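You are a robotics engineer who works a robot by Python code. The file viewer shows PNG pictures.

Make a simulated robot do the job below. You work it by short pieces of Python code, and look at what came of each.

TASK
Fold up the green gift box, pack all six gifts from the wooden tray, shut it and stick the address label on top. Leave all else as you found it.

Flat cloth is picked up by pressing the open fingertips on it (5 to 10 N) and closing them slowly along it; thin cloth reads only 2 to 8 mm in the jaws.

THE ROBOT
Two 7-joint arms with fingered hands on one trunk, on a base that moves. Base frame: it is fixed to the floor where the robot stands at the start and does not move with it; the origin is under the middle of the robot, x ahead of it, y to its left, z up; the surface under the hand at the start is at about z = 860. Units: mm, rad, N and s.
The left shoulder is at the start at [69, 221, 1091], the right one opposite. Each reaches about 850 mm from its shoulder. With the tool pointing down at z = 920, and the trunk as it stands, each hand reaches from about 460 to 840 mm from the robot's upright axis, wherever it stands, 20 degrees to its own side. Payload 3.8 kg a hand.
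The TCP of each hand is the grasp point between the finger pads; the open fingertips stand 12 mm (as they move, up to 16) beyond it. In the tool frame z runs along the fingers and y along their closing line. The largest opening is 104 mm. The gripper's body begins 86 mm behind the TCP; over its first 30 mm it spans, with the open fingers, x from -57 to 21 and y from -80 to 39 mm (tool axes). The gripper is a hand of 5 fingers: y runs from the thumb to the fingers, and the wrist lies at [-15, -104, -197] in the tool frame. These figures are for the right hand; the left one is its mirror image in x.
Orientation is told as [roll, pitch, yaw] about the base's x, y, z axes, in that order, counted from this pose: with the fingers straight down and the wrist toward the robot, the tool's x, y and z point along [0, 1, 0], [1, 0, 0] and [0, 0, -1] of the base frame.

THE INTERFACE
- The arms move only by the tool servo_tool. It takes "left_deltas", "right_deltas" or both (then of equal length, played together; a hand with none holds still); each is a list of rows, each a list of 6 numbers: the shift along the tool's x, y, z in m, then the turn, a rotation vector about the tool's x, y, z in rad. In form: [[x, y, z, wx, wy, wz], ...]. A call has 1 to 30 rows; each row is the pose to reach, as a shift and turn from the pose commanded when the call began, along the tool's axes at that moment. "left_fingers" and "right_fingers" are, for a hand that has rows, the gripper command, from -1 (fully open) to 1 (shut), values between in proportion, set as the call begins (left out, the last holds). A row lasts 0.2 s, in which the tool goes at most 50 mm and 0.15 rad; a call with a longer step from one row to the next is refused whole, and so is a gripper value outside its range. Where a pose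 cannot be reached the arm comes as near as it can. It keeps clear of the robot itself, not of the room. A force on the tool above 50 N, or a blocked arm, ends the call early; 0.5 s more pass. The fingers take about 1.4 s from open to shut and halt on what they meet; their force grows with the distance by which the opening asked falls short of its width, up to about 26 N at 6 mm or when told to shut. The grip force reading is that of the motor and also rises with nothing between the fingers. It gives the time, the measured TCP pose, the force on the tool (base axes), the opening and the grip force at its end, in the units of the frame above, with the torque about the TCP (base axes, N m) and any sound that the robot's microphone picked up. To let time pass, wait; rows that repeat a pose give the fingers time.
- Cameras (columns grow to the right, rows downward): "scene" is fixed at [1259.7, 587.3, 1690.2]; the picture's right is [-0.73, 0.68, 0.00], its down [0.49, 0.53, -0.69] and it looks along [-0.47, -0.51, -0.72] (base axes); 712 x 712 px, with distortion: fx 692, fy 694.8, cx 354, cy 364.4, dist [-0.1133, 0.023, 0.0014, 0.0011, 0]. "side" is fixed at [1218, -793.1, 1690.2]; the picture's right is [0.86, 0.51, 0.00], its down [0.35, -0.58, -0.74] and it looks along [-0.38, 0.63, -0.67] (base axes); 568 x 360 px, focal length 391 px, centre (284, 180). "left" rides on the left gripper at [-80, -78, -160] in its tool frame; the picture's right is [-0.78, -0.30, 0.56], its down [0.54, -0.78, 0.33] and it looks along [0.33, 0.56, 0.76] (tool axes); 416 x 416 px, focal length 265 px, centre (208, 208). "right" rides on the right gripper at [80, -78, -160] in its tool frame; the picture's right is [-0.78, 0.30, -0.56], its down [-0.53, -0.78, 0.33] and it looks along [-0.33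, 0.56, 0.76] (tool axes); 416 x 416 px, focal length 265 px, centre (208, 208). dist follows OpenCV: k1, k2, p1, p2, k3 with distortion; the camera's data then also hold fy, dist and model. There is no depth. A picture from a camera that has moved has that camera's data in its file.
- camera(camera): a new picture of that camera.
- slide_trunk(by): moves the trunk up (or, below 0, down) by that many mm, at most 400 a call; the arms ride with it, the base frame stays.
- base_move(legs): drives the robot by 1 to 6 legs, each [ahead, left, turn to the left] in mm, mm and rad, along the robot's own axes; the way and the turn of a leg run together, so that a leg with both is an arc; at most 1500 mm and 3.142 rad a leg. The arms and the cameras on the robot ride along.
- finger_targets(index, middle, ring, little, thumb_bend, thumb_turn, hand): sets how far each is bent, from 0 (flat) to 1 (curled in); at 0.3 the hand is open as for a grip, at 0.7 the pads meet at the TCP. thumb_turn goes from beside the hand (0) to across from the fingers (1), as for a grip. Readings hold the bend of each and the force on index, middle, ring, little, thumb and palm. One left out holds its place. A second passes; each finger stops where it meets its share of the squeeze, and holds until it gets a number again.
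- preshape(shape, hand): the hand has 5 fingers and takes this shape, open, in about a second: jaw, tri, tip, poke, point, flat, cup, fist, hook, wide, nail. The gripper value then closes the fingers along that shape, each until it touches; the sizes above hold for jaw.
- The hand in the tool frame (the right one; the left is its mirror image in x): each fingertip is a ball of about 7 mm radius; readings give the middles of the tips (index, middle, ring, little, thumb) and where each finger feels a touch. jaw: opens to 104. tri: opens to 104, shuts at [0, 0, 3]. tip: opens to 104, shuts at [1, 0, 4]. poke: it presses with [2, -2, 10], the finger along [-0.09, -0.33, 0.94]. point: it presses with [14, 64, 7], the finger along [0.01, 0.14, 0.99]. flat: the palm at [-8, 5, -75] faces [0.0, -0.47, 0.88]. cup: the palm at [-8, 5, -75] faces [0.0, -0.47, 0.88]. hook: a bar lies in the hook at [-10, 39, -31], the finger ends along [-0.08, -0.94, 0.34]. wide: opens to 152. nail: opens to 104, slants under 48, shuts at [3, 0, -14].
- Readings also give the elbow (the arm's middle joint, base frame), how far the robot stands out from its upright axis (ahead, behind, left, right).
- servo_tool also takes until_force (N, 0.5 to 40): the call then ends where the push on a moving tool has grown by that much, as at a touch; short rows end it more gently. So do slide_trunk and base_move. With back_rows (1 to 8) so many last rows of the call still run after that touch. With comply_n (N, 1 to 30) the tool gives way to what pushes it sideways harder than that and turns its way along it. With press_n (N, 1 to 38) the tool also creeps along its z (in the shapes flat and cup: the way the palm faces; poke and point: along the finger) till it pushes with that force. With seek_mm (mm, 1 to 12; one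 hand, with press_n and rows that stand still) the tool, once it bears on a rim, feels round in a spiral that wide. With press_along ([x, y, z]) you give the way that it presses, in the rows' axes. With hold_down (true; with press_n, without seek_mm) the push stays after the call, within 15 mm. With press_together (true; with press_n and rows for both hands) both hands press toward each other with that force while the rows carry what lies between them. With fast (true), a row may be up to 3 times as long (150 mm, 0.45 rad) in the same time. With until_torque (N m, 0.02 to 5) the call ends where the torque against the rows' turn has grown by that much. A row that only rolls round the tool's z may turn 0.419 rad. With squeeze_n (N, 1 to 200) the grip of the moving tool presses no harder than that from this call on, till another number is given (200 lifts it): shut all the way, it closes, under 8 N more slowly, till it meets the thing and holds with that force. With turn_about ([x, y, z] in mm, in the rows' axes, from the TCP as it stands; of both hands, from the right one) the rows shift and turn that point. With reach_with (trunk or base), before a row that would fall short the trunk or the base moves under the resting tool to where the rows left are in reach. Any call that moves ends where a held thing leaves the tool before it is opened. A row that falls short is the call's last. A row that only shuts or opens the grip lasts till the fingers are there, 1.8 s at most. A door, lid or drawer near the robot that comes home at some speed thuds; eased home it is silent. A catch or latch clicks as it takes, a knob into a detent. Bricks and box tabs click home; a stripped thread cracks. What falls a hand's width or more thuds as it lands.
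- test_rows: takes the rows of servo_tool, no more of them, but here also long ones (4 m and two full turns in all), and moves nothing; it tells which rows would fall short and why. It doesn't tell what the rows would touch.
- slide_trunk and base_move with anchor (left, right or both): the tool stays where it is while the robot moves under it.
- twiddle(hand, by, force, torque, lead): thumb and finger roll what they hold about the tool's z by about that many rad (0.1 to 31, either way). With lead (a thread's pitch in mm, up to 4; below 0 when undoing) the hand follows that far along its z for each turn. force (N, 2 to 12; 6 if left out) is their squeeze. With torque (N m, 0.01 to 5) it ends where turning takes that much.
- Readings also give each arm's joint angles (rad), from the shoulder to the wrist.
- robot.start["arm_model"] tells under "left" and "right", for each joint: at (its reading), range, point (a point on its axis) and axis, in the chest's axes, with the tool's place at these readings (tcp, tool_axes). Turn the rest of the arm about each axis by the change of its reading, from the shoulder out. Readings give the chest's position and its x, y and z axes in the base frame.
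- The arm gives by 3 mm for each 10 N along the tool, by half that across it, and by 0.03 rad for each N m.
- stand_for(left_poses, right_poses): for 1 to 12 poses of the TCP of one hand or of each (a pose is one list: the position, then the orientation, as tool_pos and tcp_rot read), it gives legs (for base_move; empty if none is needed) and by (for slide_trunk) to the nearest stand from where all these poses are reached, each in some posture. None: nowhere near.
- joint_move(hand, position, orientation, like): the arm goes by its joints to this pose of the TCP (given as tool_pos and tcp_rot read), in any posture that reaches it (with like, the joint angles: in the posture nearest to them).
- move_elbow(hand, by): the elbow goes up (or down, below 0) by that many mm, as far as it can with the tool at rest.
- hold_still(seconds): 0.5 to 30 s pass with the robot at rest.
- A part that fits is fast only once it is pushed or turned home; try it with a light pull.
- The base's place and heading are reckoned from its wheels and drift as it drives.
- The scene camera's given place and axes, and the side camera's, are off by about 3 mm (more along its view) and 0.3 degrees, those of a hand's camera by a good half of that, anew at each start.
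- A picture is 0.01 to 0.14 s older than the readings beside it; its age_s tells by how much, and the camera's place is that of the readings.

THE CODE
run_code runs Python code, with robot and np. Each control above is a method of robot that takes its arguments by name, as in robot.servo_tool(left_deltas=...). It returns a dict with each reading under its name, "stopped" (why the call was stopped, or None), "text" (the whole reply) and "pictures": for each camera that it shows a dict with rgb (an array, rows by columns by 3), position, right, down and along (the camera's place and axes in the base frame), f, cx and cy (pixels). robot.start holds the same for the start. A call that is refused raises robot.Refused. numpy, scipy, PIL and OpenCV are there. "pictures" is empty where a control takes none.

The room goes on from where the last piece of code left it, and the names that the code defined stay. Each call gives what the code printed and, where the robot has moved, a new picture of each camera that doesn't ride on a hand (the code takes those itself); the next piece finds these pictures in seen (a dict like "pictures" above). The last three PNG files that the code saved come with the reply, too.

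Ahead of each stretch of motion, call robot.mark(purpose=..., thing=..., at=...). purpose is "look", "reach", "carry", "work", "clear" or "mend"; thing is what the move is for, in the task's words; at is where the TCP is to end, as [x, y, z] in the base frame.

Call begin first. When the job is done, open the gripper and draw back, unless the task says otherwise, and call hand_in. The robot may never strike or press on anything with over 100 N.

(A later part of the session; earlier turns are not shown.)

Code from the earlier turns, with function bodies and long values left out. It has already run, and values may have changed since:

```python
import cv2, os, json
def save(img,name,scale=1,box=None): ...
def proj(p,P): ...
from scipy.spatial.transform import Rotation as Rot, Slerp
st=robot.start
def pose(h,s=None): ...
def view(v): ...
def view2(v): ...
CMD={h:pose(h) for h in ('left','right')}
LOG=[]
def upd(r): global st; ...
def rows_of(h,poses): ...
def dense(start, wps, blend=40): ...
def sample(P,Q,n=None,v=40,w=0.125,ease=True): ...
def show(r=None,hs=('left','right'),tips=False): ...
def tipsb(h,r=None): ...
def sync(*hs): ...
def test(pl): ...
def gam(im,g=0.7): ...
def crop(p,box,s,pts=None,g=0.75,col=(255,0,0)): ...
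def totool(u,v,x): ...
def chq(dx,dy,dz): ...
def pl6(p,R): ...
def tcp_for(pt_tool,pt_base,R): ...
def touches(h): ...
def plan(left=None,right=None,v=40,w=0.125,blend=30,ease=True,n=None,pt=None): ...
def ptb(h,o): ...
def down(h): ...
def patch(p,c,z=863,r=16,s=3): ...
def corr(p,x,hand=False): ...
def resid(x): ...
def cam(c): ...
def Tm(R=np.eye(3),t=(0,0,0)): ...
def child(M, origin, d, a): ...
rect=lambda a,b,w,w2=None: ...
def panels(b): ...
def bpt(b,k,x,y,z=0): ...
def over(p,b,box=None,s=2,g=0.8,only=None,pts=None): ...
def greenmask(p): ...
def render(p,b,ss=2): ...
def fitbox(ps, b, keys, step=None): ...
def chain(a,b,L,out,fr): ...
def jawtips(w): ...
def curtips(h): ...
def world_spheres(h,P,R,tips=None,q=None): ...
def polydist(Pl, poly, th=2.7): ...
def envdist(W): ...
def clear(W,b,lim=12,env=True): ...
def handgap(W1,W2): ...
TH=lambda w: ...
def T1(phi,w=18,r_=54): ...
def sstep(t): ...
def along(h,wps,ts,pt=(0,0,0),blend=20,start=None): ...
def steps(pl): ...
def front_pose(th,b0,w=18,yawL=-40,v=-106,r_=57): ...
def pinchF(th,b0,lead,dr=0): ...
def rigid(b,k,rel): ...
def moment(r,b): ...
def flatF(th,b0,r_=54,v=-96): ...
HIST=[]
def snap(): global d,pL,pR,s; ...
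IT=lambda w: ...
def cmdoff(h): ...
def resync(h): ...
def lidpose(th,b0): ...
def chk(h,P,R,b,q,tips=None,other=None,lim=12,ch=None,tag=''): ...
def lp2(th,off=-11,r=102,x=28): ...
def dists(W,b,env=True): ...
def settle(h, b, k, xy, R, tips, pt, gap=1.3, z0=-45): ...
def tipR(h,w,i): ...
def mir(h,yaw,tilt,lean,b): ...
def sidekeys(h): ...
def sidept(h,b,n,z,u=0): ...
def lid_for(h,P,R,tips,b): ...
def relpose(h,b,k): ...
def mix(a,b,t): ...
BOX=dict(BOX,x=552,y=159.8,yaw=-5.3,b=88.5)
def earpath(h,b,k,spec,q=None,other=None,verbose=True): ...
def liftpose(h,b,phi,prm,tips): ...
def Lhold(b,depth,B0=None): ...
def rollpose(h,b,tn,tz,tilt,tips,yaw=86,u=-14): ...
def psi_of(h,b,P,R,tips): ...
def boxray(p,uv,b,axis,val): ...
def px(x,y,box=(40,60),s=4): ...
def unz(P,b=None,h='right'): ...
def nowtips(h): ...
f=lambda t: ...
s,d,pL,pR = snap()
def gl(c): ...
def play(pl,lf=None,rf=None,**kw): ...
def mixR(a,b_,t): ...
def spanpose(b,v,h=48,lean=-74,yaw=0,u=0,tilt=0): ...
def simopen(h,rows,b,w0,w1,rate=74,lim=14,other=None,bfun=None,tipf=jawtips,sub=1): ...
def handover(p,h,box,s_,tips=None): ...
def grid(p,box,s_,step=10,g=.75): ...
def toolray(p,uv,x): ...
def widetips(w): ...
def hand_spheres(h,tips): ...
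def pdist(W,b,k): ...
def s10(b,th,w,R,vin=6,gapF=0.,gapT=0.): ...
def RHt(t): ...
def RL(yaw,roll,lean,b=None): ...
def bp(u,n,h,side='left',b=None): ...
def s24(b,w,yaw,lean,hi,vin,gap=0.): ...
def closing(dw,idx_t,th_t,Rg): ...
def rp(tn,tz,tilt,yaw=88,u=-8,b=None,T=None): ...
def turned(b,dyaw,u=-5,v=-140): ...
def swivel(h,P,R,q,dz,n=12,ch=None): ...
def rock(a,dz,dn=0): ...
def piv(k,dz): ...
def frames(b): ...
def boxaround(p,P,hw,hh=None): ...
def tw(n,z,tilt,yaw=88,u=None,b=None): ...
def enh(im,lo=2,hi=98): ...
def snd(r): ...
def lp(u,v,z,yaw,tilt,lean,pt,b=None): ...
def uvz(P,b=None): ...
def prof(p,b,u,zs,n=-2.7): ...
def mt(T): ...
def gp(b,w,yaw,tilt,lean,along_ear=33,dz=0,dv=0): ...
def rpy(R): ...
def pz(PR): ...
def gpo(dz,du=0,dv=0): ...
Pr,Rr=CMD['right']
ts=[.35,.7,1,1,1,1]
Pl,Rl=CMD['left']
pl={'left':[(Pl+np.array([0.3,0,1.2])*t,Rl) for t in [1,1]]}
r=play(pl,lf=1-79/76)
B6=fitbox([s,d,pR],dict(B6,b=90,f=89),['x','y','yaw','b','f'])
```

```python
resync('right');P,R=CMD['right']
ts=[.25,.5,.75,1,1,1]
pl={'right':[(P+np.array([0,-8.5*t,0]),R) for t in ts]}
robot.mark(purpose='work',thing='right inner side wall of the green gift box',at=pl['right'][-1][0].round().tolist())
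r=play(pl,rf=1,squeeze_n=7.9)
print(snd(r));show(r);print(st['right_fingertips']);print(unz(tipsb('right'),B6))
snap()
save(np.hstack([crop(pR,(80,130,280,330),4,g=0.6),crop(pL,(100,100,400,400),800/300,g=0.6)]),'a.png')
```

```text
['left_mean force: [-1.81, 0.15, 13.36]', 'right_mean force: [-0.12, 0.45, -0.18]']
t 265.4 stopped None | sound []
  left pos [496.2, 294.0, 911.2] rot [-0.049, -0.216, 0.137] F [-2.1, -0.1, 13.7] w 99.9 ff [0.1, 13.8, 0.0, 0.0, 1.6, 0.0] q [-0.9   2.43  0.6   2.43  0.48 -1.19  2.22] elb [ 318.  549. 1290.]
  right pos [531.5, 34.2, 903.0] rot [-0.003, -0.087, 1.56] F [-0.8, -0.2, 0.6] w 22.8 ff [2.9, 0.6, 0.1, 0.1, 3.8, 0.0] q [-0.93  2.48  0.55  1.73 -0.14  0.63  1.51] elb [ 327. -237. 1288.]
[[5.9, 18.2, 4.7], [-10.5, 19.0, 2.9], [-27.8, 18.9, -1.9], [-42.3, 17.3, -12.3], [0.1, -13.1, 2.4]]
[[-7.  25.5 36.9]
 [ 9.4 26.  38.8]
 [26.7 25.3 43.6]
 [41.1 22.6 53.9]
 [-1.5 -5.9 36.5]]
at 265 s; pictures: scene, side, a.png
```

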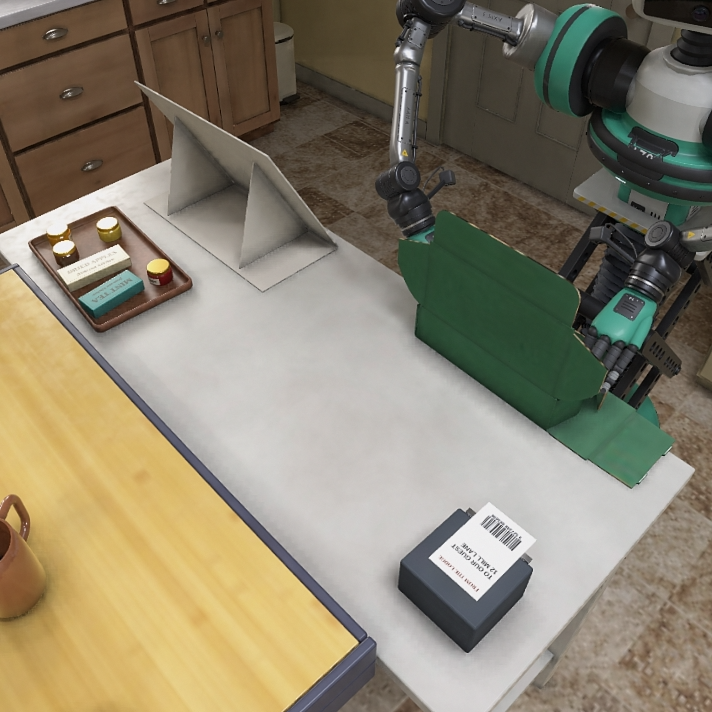

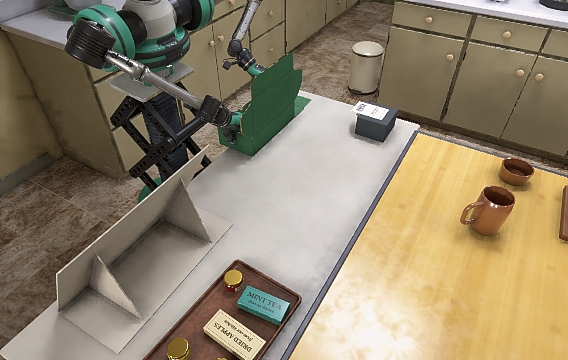

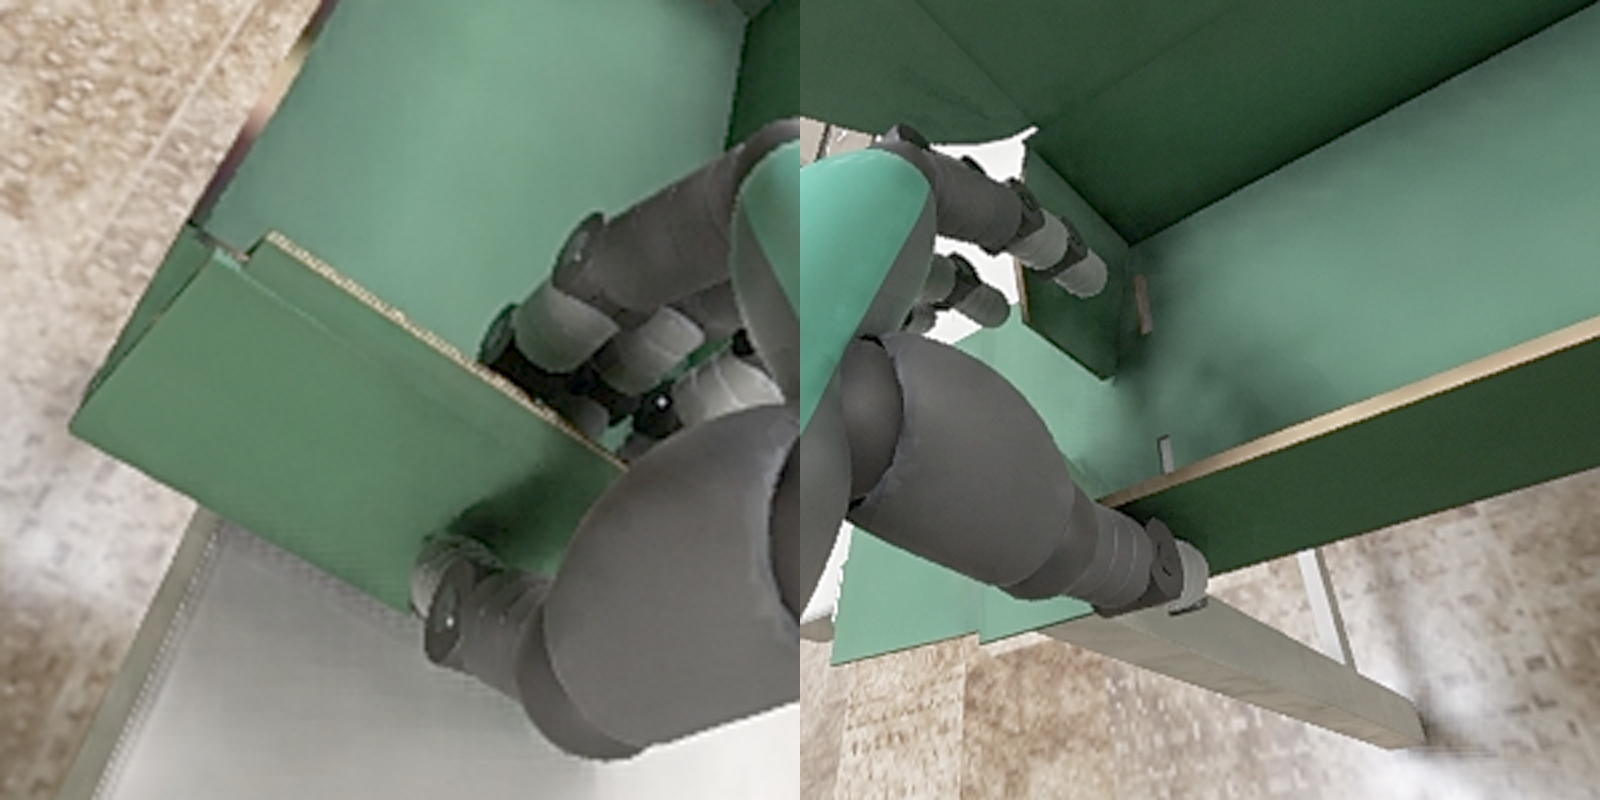

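```python
P,R=CMD['right']
pl={'right':[(P+np.array([0,-3.5*t,0]),R) for t in [.7,1,1,1]]}
robot.mark(purpose='work',thing='right inner side wall of the green gift box',at=pl['right'][-1][0].round().tolist())
r=play(pl,rf=1,squeeze_n=26)
print(snd(r));show(r);print(st['right_fingertips']);print(unz(tipsb('right'),B6))
snap()
save(np.hstack([crop(pR,(80,130,280,330),4,g=0.6),crop(d,boxaround(d,[540,40,905],32,32),12.5,g=0.6)]),'a.png')
print(r['text'][-700:])
```

```text
['left_mean force: [-1.6, 0.45, 13.74]', 'right_mean force: [0.01, 0.23, 0.14]']
t 266.5 stopped None | sound []
  left pos [496.2, 294.2, 911.3] rot [-0.049, -0.216, 0.137] F [-0.9, 0.6, 13.7] w 99.9 ff [0.0, 13.3, 0.1, 0.0, 1.4, 0.1] q [-0.9   2.43  0.6   2.43  0.48 -1.19  2.22] elb [ 318.  549. 1290.]
  right pos [530.4, 30.3, 903.5] rot [0.0, -0.086, 1.564] F [-0.1, 0.1, 0.4] w 17.9 ff [11.3, 5.6, 1.7, 1.6, 20.8, 0.0] q [-0.93  2.48  0.55  1.73 -0.14  0.64  1.51] elb [ 328. -239. 1287.]
[[5.2, 15.3, 3.5], [-11.5, 15.6, 2.8], [-26.5, 16.9, -0.6], [-42.9, 15.1, -12.2], [-0.7, -9.5, 0.9]]
[[-7.5 18.6 38.3]
 [ 9.2 18.7 39.1]
 [24.2 19.6 42.5]
 [40.6 16.7 54. ]
 [-1.8 -6.4 38.8]]
er forces: [11.3, 5.6, 1.7, 1.6, 20.8, 0.0]
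right_fingertips: [[5.2, 15.3, 3.5], [-11.5, 15.6, 2.8], [-26.5, 16.9, -0.6], [-42.9, 15.1, -12.2], [-0.7, -9.5, 0.9]]
right_touch: [[5.8, 10.4, 4.5], [-11.8, 11.3, 2.9], [-27.5, 11.1, -0.5], [-43.8, 10.0, -12.4], [0.2, -4.7, 1.1]]
right_joint angles: [-0.929, 2.475, 0.548, 1.733, -0.145, 0.641, 1.506]
right_elbow: [327.7, -239.0, 1287.0]
right joints allow a turn about the tool's z of: [2.269, -0.524]
trunk travel left (down, up): [-263.0, 194.0]
robot x, y, heading: [73.3, 150.9, -0.005]
stands out: [523.0, 374.0, 468.0, 469.0]
chest position: [68.4, 151.5, 1189.0]
chest axes: [[0.995, -0.0032, -0.1], [0.0032, 1.0, 0.0003], [0.1, -0.0006, 0.995]]
at 267 s; pictures: scene, side, a.png
```

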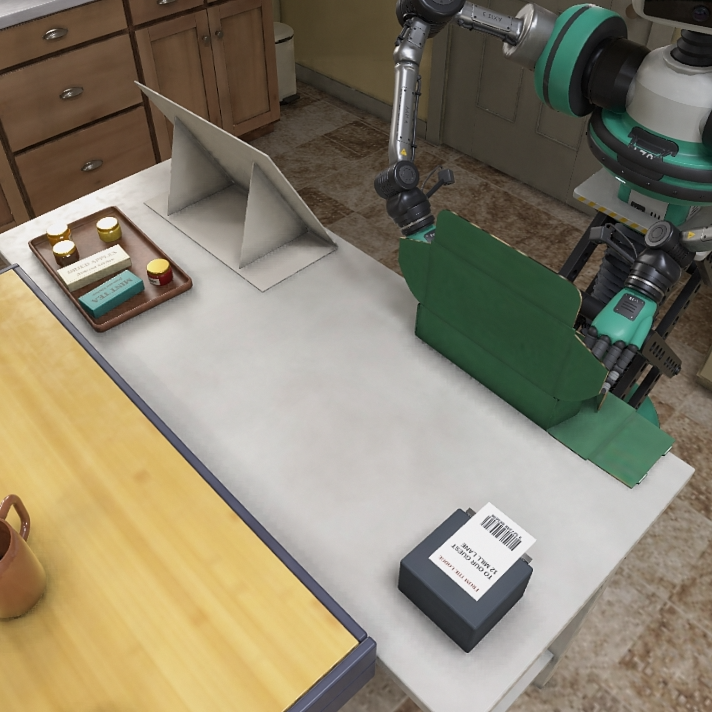

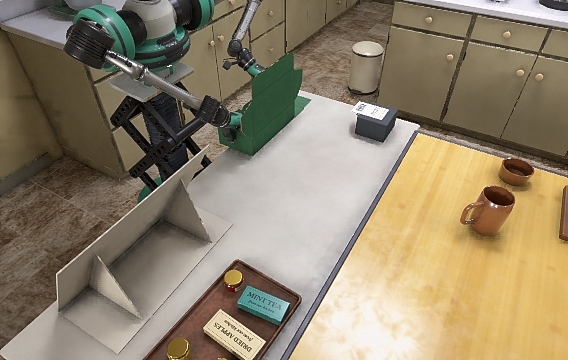

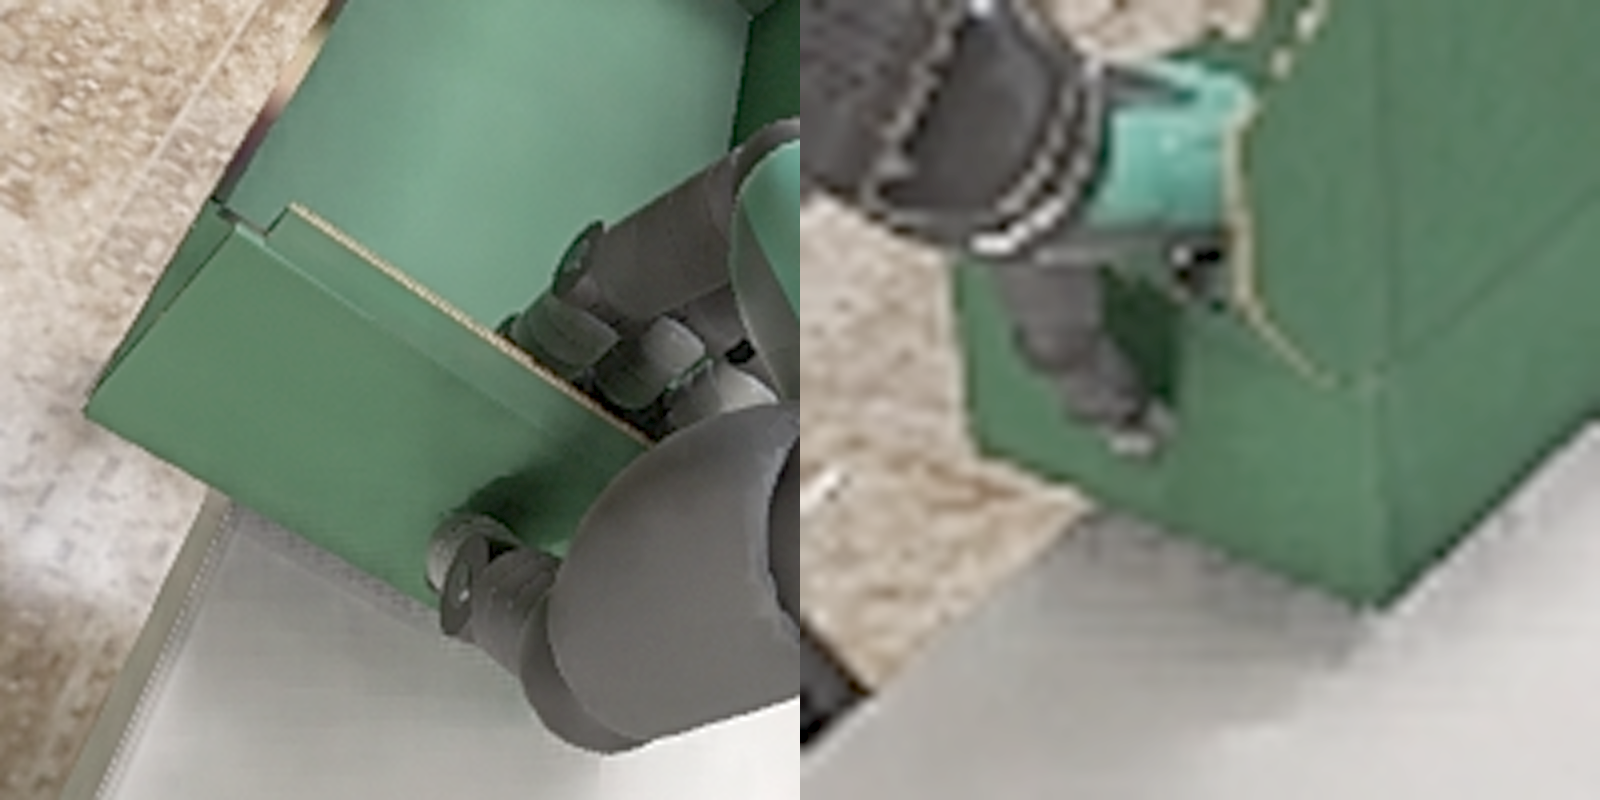

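```python
def rect(p,b,side='right',ur=(-90,-30)):
    us=np.arange(*ur,.125);zs=np.arange(100,55,-.125)
    F=frames(b)['base'];U,Z=np.meshgrid(us,zs);P=(np.stack([U,np.full_like(U,-142.2 if side=='right' else 142.2),Z,np.ones_like(U)],-1).reshape(-1,4)@F.T)[:,:3]
    uv=proj(p,P).astype(np.float32).reshape(len(zs),len(us),2);im=np.ascontiguousarray(gam(cv2.remap(p['rgb'],uv[...,0],uv[...,1],cv2.INTER_CUBIC),.6))
    C=unz(p['position'],b,side)[0];W=im.shape[1]
    for z in range(60,100,5): cv2.line(im,(W-10,int((100-z)*8)),(W,int((100-z)*8)),(255,0,0),1);cv2.putText(im,str(z),(W-35,int((100-z)*8)+4),0,.4,(255,0,0),1)
    cv2.putText(im,f"elev {np.degrees(np.arctan2(C[2]-74,-C[1])):.0f} u{C[0]:.0f}",(5,20),0,.6,(255,0,0),2);return im
save(np.hstack([rect(h[4],B6) for h in HIST[-3:]]),'a.png')
save(crop(pL,(0,0,416,416),2,g=.6),'b.png')
touches('right')
print(uvz(pL['position']),uvz(pR['position']))
```

```text
touch raw [[5.8, 10.4, 4.5], [-11.8, 11.3, 2.9], [-27.5, 11.1, -0.5], [-43.8, 10.0, -12.4], [0.2, -4.7, 1.1]]
  finger 0 base [524.7  41.1 899.9] from tip (tool) [ 0.6 -4.9  1. ] d 5.0
  finger 1 base [542.3  41.7 901.6] from tip (tool) [-0.3 -4.3  0.1] d 4.3
  finger 2 base [558.   41.1 905. ] from tip (tool) [-1.  -5.8  0.1] d 5.9
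  finger 3 base [574.3  38.9 916.7] from tip (tool) [-0.9 -5.1 -0.2] d 5.2
  finger 4 base [530.2  25.7 902. ] from tip (tool) [0.9 4.8 0.2] d 4.9
[[-136.5   40.1  191.8]] [[ -78.7 -226.6  196. ]]
at 267 s; pictures: a.png, b.png
```

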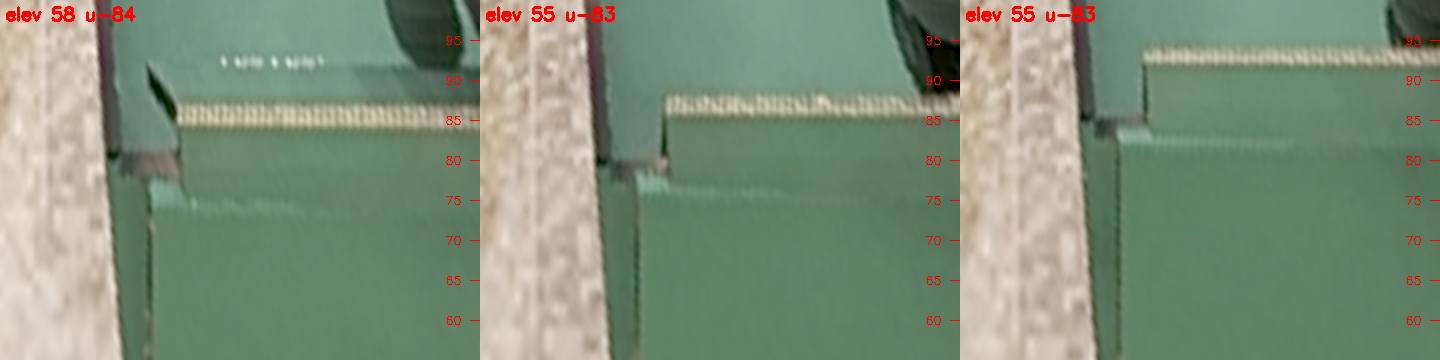

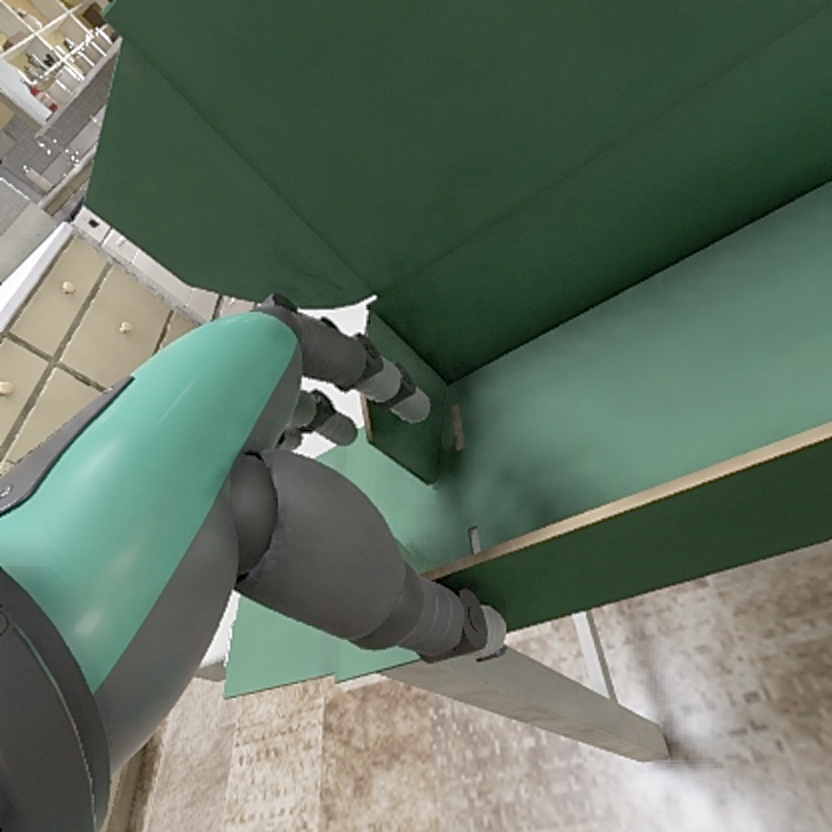

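```python
B7=fitbox([s,d],dict(B6,sr=60,ir=110,lift=.5),['x','y','yaw','b','lift'])
B8=fitbox([pR],dict(B7),['x','y','yaw','lift','orr'])
save(np.hstack([over(pR,B8,(80,130,280,330),4,g=0.6),over(d,B7,boxaround(d,[540,40,905],32,32),12.5,g=0.6)]),'a.png')
print(cmdoff('right'),CMD['right'][0],pose('right')[0])
```

```text
{'x': 532.2, 'y': 166.7, 'yaw': 0.2, 'b': 89.5, 'lift': 1.2} 1209
{'x': 533.7, 'y': 168.1, 'yaw': -0.0, 'lift': 0.5, 'orr': 91.9} 2094
[0.85 0.66 0.07] [530.56  30.69 903.83] [530.4  30.3 903.5]
at 267 s; pictures: scene, side, a.png
```

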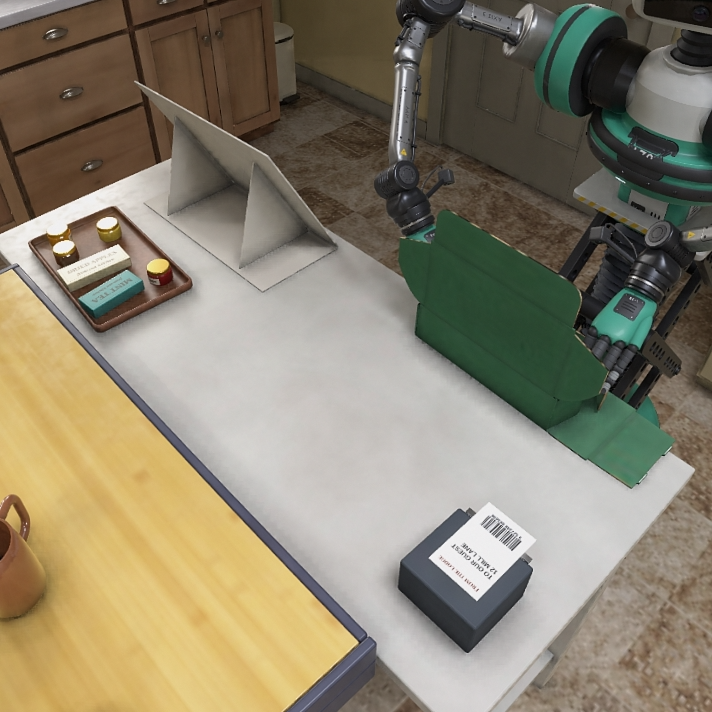

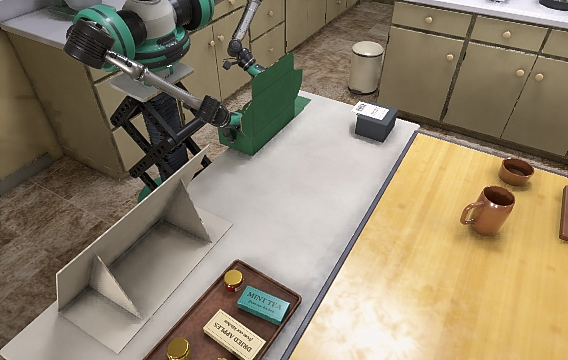

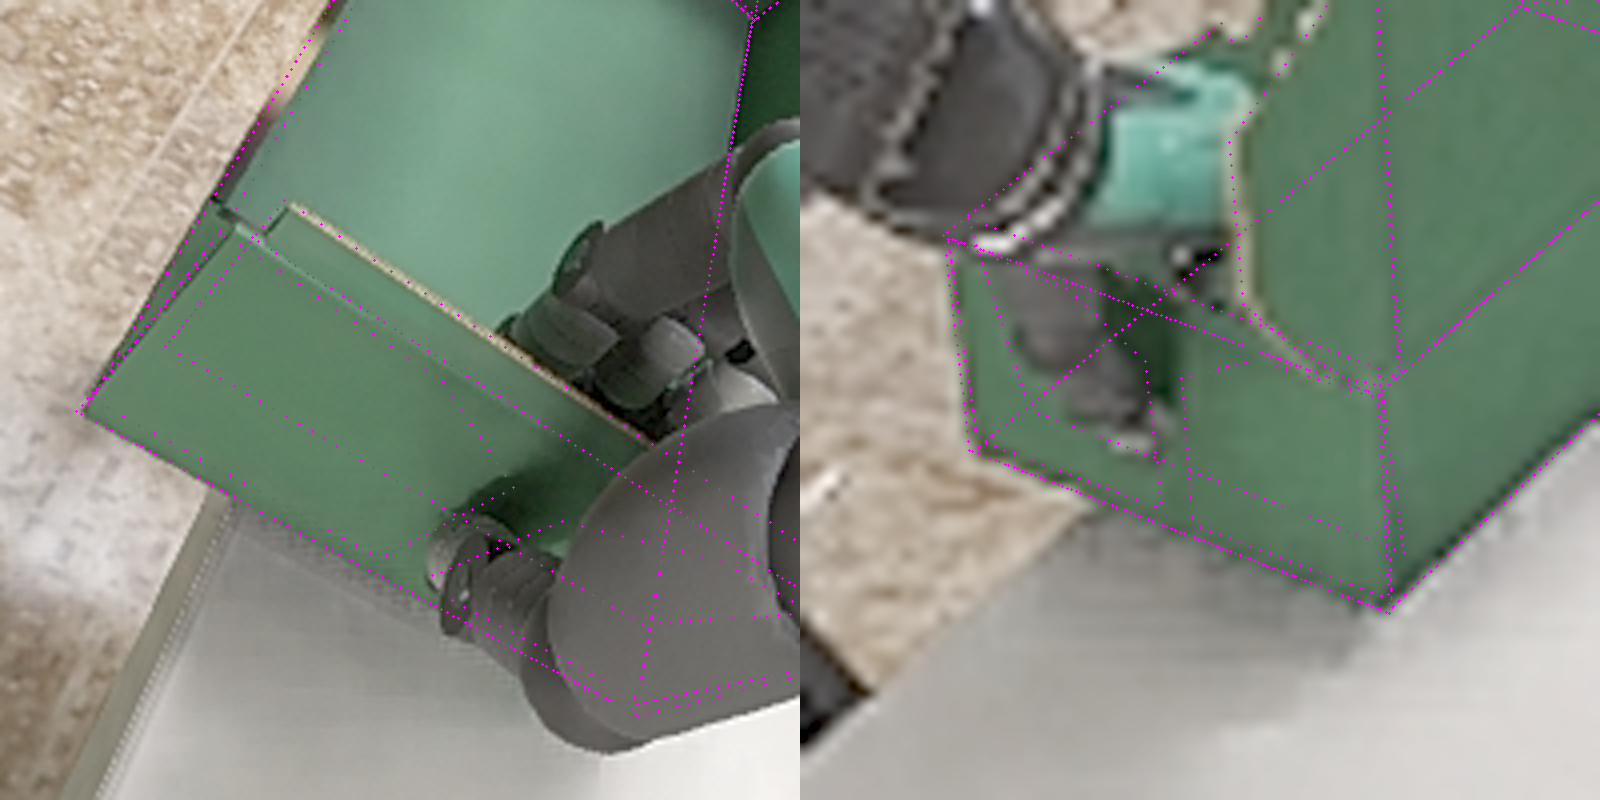

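```python
BOX.update(B7,lift=0)
P,R=CMD['right'];c=np.array([0,3.,2]);C=P+R@c
def rollR(a,dz=0,dn=0,base=None):
    P,R=base or CMD['right'];C=P+R@c;R_=Rot.from_rotvec(np.radians(a)*frames(BOX)['base'][:3,0]).as_matrix()@R;return tcp_for(c,C+np.array([0,dn,dz]),R_),R_
pl={'right':[rollR(3,-1.5),rollR(6,-3,-.5),rollR(9,-3.5,-1.2),rollR(9,-3.5,-1.2),rollR(9,-3.5,-1.2)]}
print(rpy(pl['right'][-1][1]))
robot.mark(purpose='work',thing='right inner side wall of the green gift box',at=pl['right'][-1][0].round().tolist())
r=play(pl)
print(snd(r));show(r);print(st['right_fingertips']);print(unz(tipsb('right'),BOX));touches('right')
snap()
save(np.hstack([crop(pR,(80,130,280,330),4,g=0.6),crop(d,boxaround(d,[540,40,905],32,32),12.5,g=0.6)]),'a.png')
```

```text
[-0.0006956887200186834, -0.2460632367007547, 1.5596145702449533]
['left_mean force: [-1.34, -0.07, 12.93]', 'right_mean force: [-0.72, 0.71, -0.12]']
t 268.1 stopped None | sound []
  left pos [496.2, 293.9, 911.3] rot [-0.049, -0.216, 0.137] F [-1.9, 0.4, 12.8] w 99.9 ff [0.0, 13.5, 0.0, 0.0, 1.4, 0.0] q [-0.9   2.43  0.6   2.43  0.48 -1.19  2.22] elb [ 318.  549. 1290.]
  right pos [530.6, 29.4, 900.4] rot [0.0, -0.236, 1.564] F [-1.2, 0.7, -0.3] w 18.2 ff [11.4, 5.1, 2.9, 3.9, 24.6, 0.0] q [-1.04  2.35  0.64  1.7  -0.09  0.7   1.36] elb [ 319. -265. 1255.]
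[[5.2, 15.3, 3.5], [-11.4, 16.1, 2.8], [-26.5, 16.9, -0.6], [-43.3, 17.3, -12.3], [0.4, -7.8, -0.2]]
[[-7.1 18.  37.6]
 [ 9.5 18.4 38.4]
 [24.6 18.2 41.9]
 [41.4 15.7 53.4]
 [-2.6 -5.4 35.8]]
touch raw [[5.1, 10.8, 2.9], [-10.7, 11.0, 3.6], [-26.5, 11.5, -0.4], [-42.6, 11.4, -12.2], [-0.7, -3.2, 0.6]]
  finger 0 base [525.6  40.6 900.1] from tip (tool) [-0.1 -4.5 -0.6] d 4.5
  finger 1 base [541.4  40.9 899.5] from tip (tool) [ 0.7 -5.1  0.8] d 5.2
  finger 2 base [557.2  40.3 903.5] from tip (tool) [ 0.  -5.4  0.2] d 5.4
  finger 3 base [573.3  37.3 914.9] from tip (tool) [ 0.7 -5.9  0.1] d 5.9
  finger 4 base [531.3  26.4 899.1] from tip (tool) [-1.1  4.6  0.8] d 4.8
at 268 s; pictures: scene, side, a.png
```

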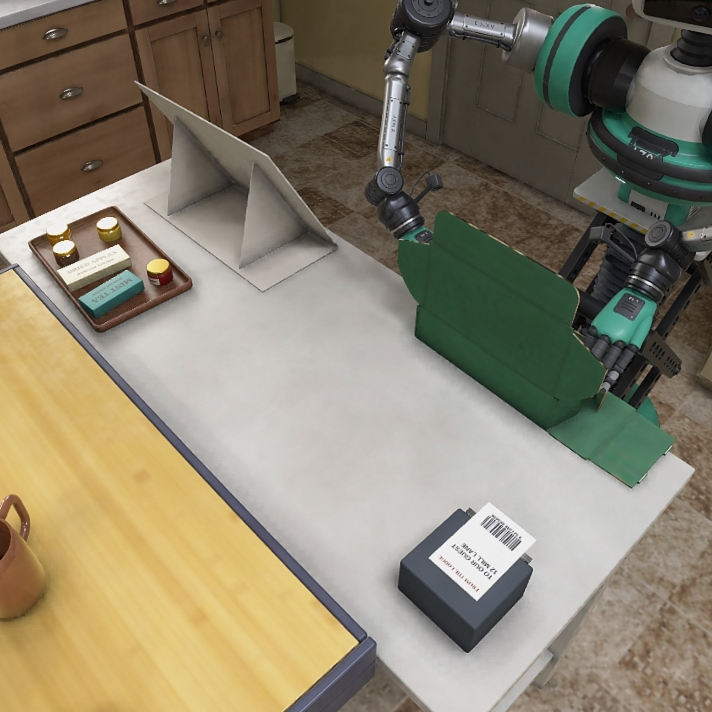

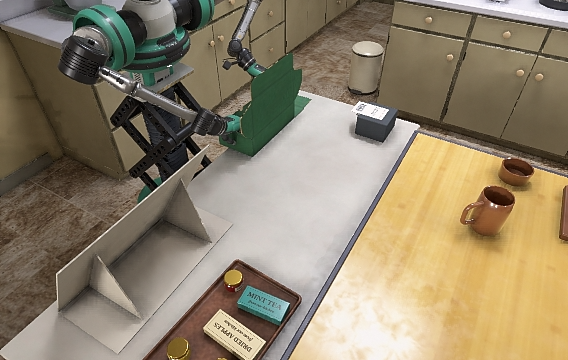

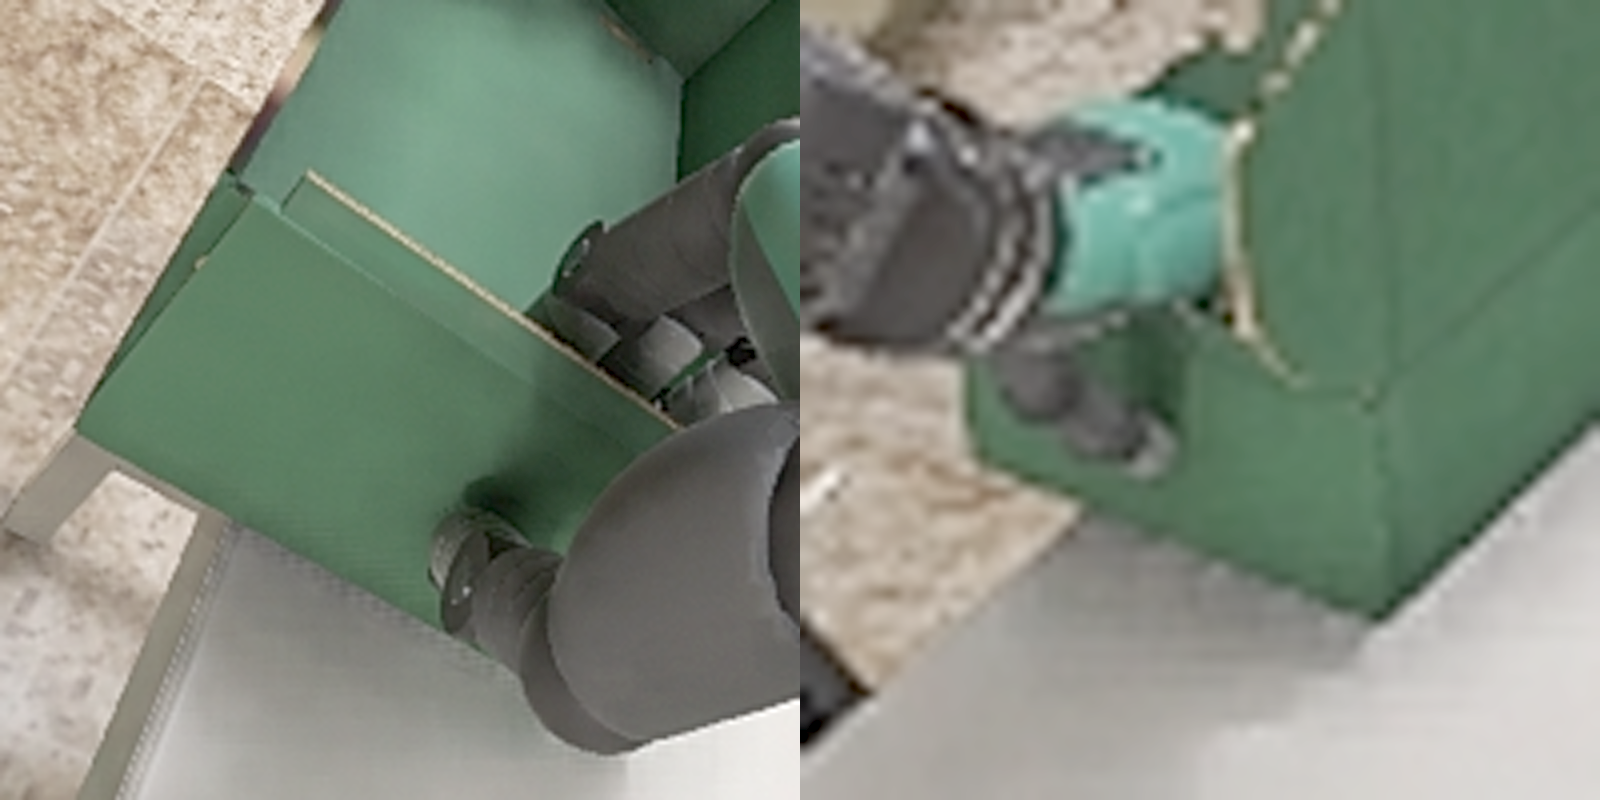

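```python
base=CMD['right']
pl={'right':[rollR(a,dz,dn) for a,dz,dn in[(-4,-.5,0),(-9,-1,-.4),(-14,-1.6,-.8),(-18,-2.2,-1.2),(-21,-2.6,-1.5),(-21,-2.6,-1.5),(-21,-2.6,-1.5)]]}
test(pl)
q=np.array(st['right_joint angles'])
for P,R in pl['right'][::2]: q=chk('right',P,R,BOX,q,curtips('right'),lim=8)
```

```text
7 rows: every row is in reach
right fingertips at the last pose, as now bent (base frame): [[526.0, 44.0, 894.0], [542.0, 44.0, 894.0], [558.0, 45.0, 896.0], [574.0, 46.0, 908.0], [531.0, 20.0, 899.0]]
 [531.  29. 900.] ik 0.0 0.0 m 0.12 [-1.    2.4   0.6   1.71 -0.11  0.67  1.42]  | idx-ir:-4 mid-ir:-4 thumb-or:-4 lit-ir:-3 ring-ir:-3 thumb-fr:-2 thumb-br:2 lit-br:8
 [531.  29. 899.] ik 0.0 0.0 m 0.0 [-0.9   2.54  0.52  1.74 -0.2   0.61  1.59]  | idx-ir:-6 mid-ir:-5 ring-ir:-4 thumb-or:-4 lit-ir:-2 thumb-fr:-1 thumb-br:2
 [531.  28. 898.] ik 0.0 0.0 m 0.0 [-0.93  2.54  0.61  1.75 -0.53  0.63  1.9 ]  | idx-ir:-6 mid-ir:-6 ring-ir:-5 thumb-or:-3 lit-ir:-1 thumb-fr:-1 thumb-br:3
 [531.  28. 898.] ik 0.0 0.0 m 0.0 [-0.93  2.54  0.61  1.75 -0.53  0.63  1.9 ]  | idx-ir:-6 mid-ir:-6 ring-ir:-5 thumb-or:-3 lit-ir:-1 thumb-fr:-1 thumb-br:3
at 268 s; pictures: scene, side
```

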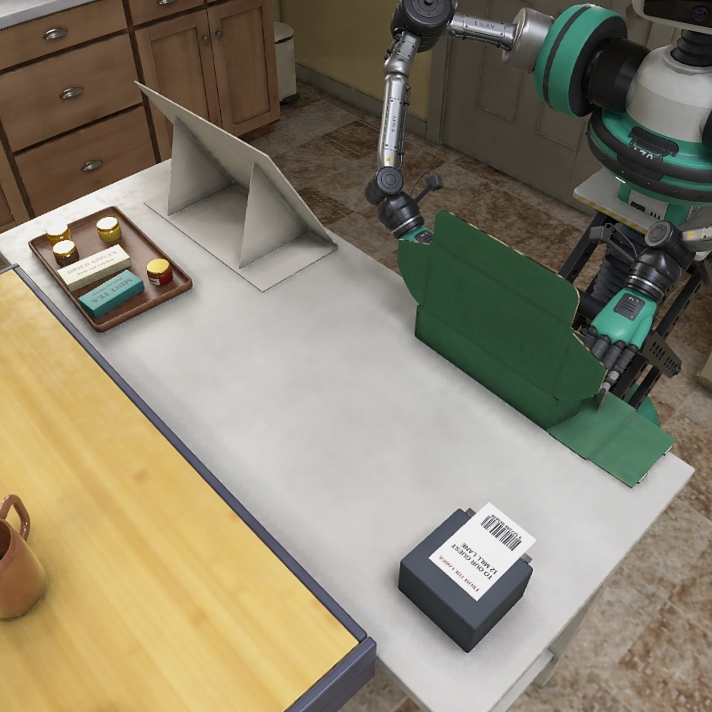

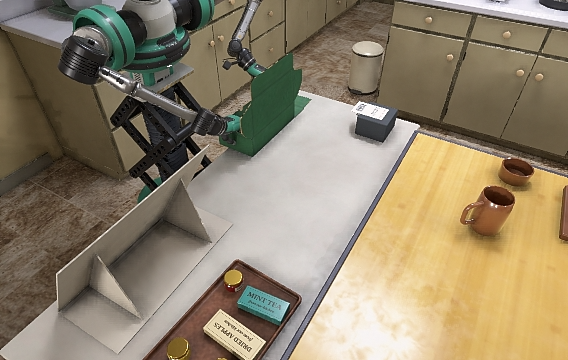

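```python
robot.mark(purpose='work',thing='right inner side wall of the green gift box',at=pl['right'][-1][0].round().tolist())
r=play(pl)
print(snd(r));show(r);print(st['right_fingertips']);print(unz(tipsb('right'),BOX));touches('right')
snap()
save(np.hstack([crop(pR,(60,130,260,330),4,g=0.6),crop(d,boxaround(d,[540,40,905],32,32),12.5,g=0.6)]),'a.png')
save(np.hstack([rect(h[4],BOX) for h in HIST[-3:]]),'b.png')
```

```text
['left_mean force: [-1.54, -0.05, 12.63]', 'right_mean force: [0.6, 4.24, 0.12]']
t 269.8 stopped None | sound []
  left pos [496.3, 294.1, 911.3] rot [-0.05, -0.216, 0.137] F [-2.9, -0.8, 13.0] w 100.0 ff [0.0, 13.7, 0.0, 0.0, 1.5, 0.0] q [-0.91  2.42  0.61  2.43  0.48 -1.2   2.22] elb [ 321.  552. 1287.]
  right pos [531.5, 29.3, 899.0] rot [-0.003, 0.12, 1.561] F [1.0, 6.3, 0.8] w 14.4 ff [13.4, 7.4, 1.7, 0.1, 17.1, 0.0] q [-0.91  2.57  0.58  1.74 -0.45  0.62  1.85] elb [ 338. -212. 1301.]
[[6.5, 12.2, 3.1], [-10.7, 13.4, 1.4], [-26.9, 14.3, -1.4], [-42.5, 13.4, -12.7], [0.6, -9.2, 1.1]]
[[-7.5 13.9 31.4]
 [ 9.7 15.1 33. ]
 [25.9 16.1 35.8]
 [41.5 16.4 47.1]
 [-1.9 -7.2 36. ]]
touch raw [[6.1, 10.5, 3.9], [-12.7, 9.1, 3.8], [-28.4, 9.2, -0.2], None, [0.4, -3.5, 0.9]]
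  finger 0 base [525.5  39.3 893.9] from tip (tool) [-0.4 -1.7  0.8] d 1.9
  finger 1 base [544.3  37.8 894.2] from tip (tool) [-2.  -4.3  2.4] d 5.3
  finger 2 base [560.   38.2 898.2] from tip (tool) [-1.5 -5.1  1.2] d 5.4
  finger 4 base [531.1  25.7 898.5] from tip (tool) [-0.2  5.7 -0.2] d 5.7
at 270 s; pictures: scene, side, a.png, b.png
```

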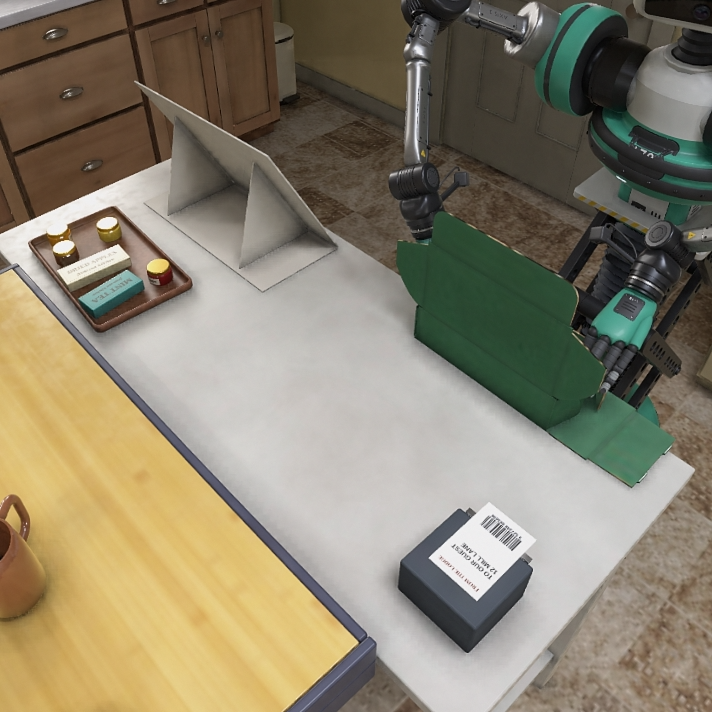

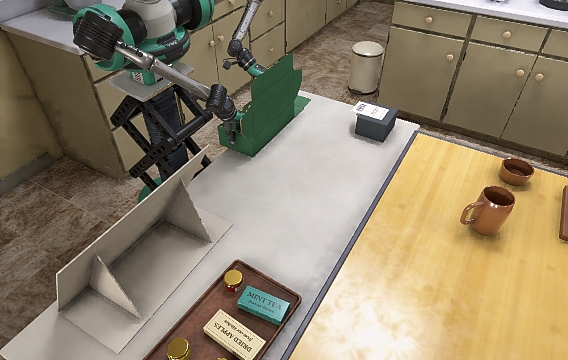

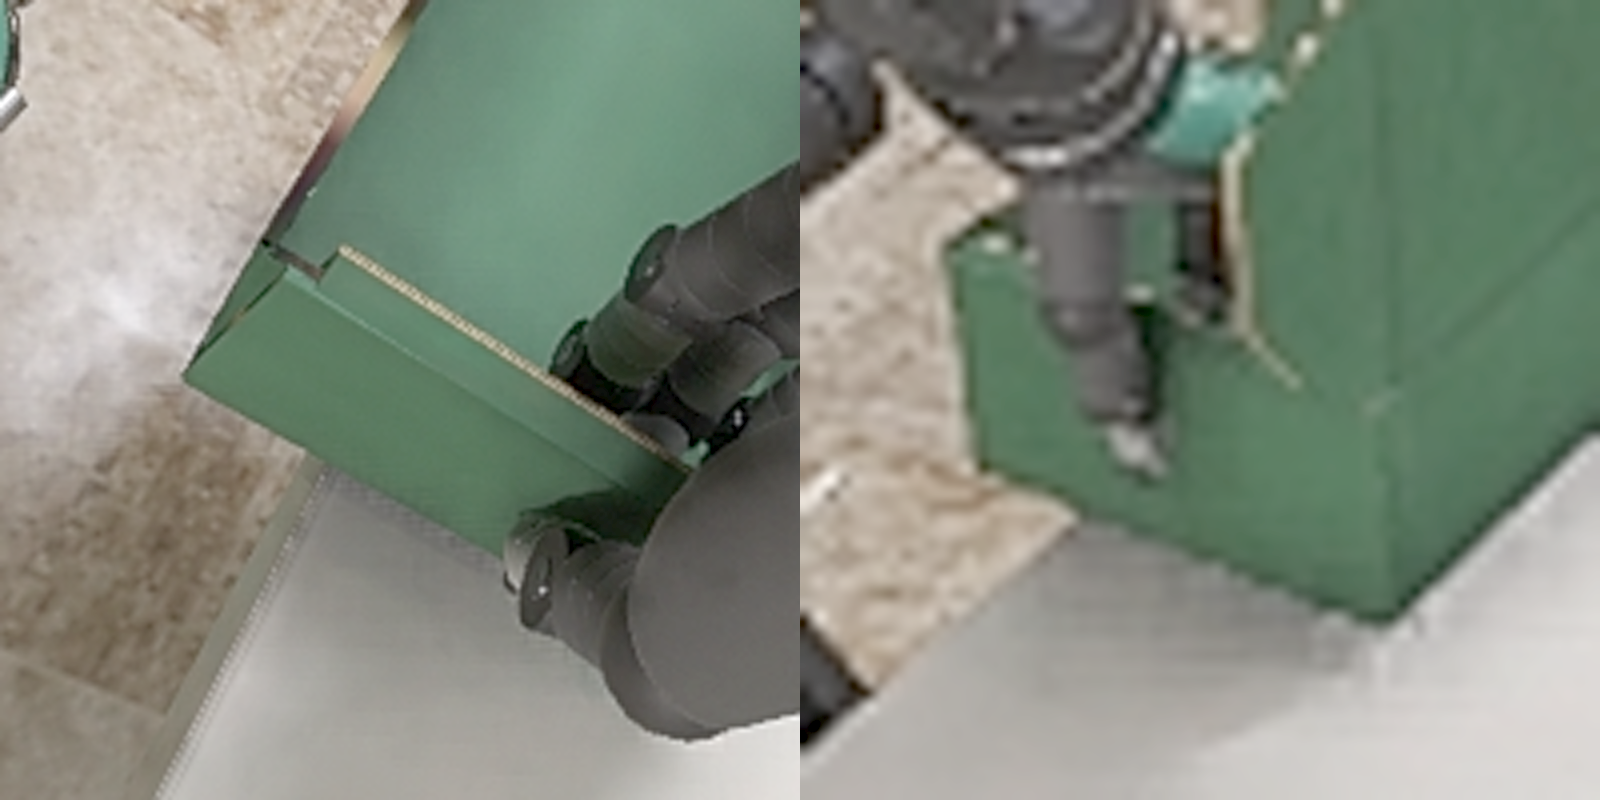

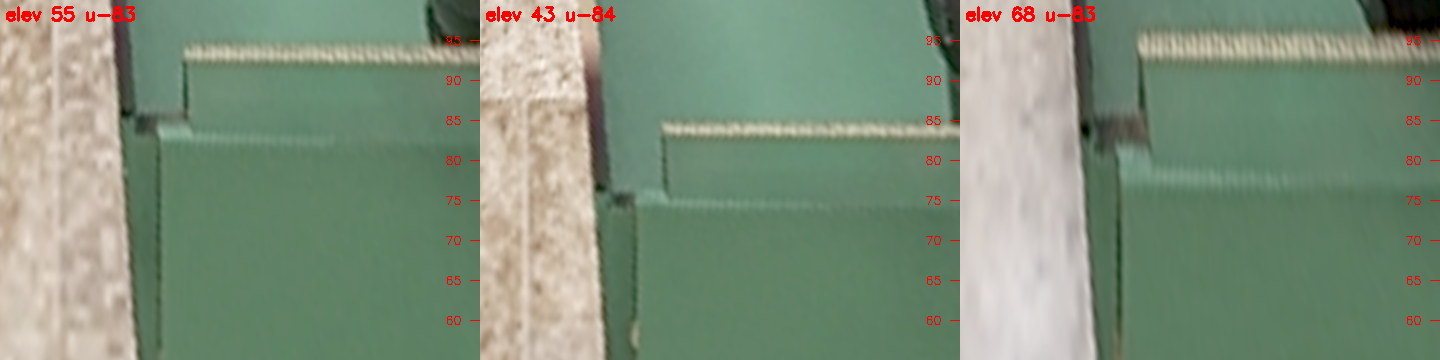

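```python
for L in LOG[-6:]: print(L['t'],L['right_ft_force'],L['right_ft_torque'],L['right_finger forces'],L['right_grip_force'],L['right_grip_width'],L['right_bend'])
save(crop(pR,(0,0,416,416),2,g=.6),'a.png')
```

```text
262.6 [-0.3, -1.1, 1.0] [0.0, -0.02, 0.0] [0.8, 0.1, 0.4, 0.1, 1.1, 0.0] 0.3 32.5 [0.57, 0.56, 0.59, 0.61, 0.59, 1.0]
263.7 [-1.0, -0.1, 1.9] [0.02, 0.02, -0.03] [0.8, 0.1, 0.3, 0.0, 1.1, 0.1] 0.7 32.5 [0.57, 0.56, 0.59, 0.61, 0.59, 1.0]
265.4 [-0.8, -0.2, 0.6] [-0.03, -0.01, -0.01] [2.9, 0.6, 0.1, 0.1, 3.8, 0.0] 7.5 22.8 [0.62, 0.61, 0.62, 0.64, 0.63, 1.0]
266.5 [-0.1, 0.1, 0.4] [-0.06, 0.07, 0.11] [11.3, 5.6, 1.7, 1.6, 20.8, 0.0] 26.3 17.9 [0.64, 0.64, 0.64, 0.66, 0.65, 1.0]
268.1 [-1.2, 0.7, -0.3] [-0.21, 0.0, 0.26] [11.4, 5.1, 2.9, 3.9, 24.6, 0.0] 25.9 18.2 [0.64, 0.63, 0.63, 0.64, 0.65, 1.0]
269.8 [1.0, 6.3, 0.8] [0.13, -0.01, 0.04] [13.4, 7.4, 1.7, 0.1, 17.1, 0.0] 25.7 14.4 [0.66, 0.66, 0.66, 0.68, 0.66, 1.0]
at 270 s; pictures: a.png
```

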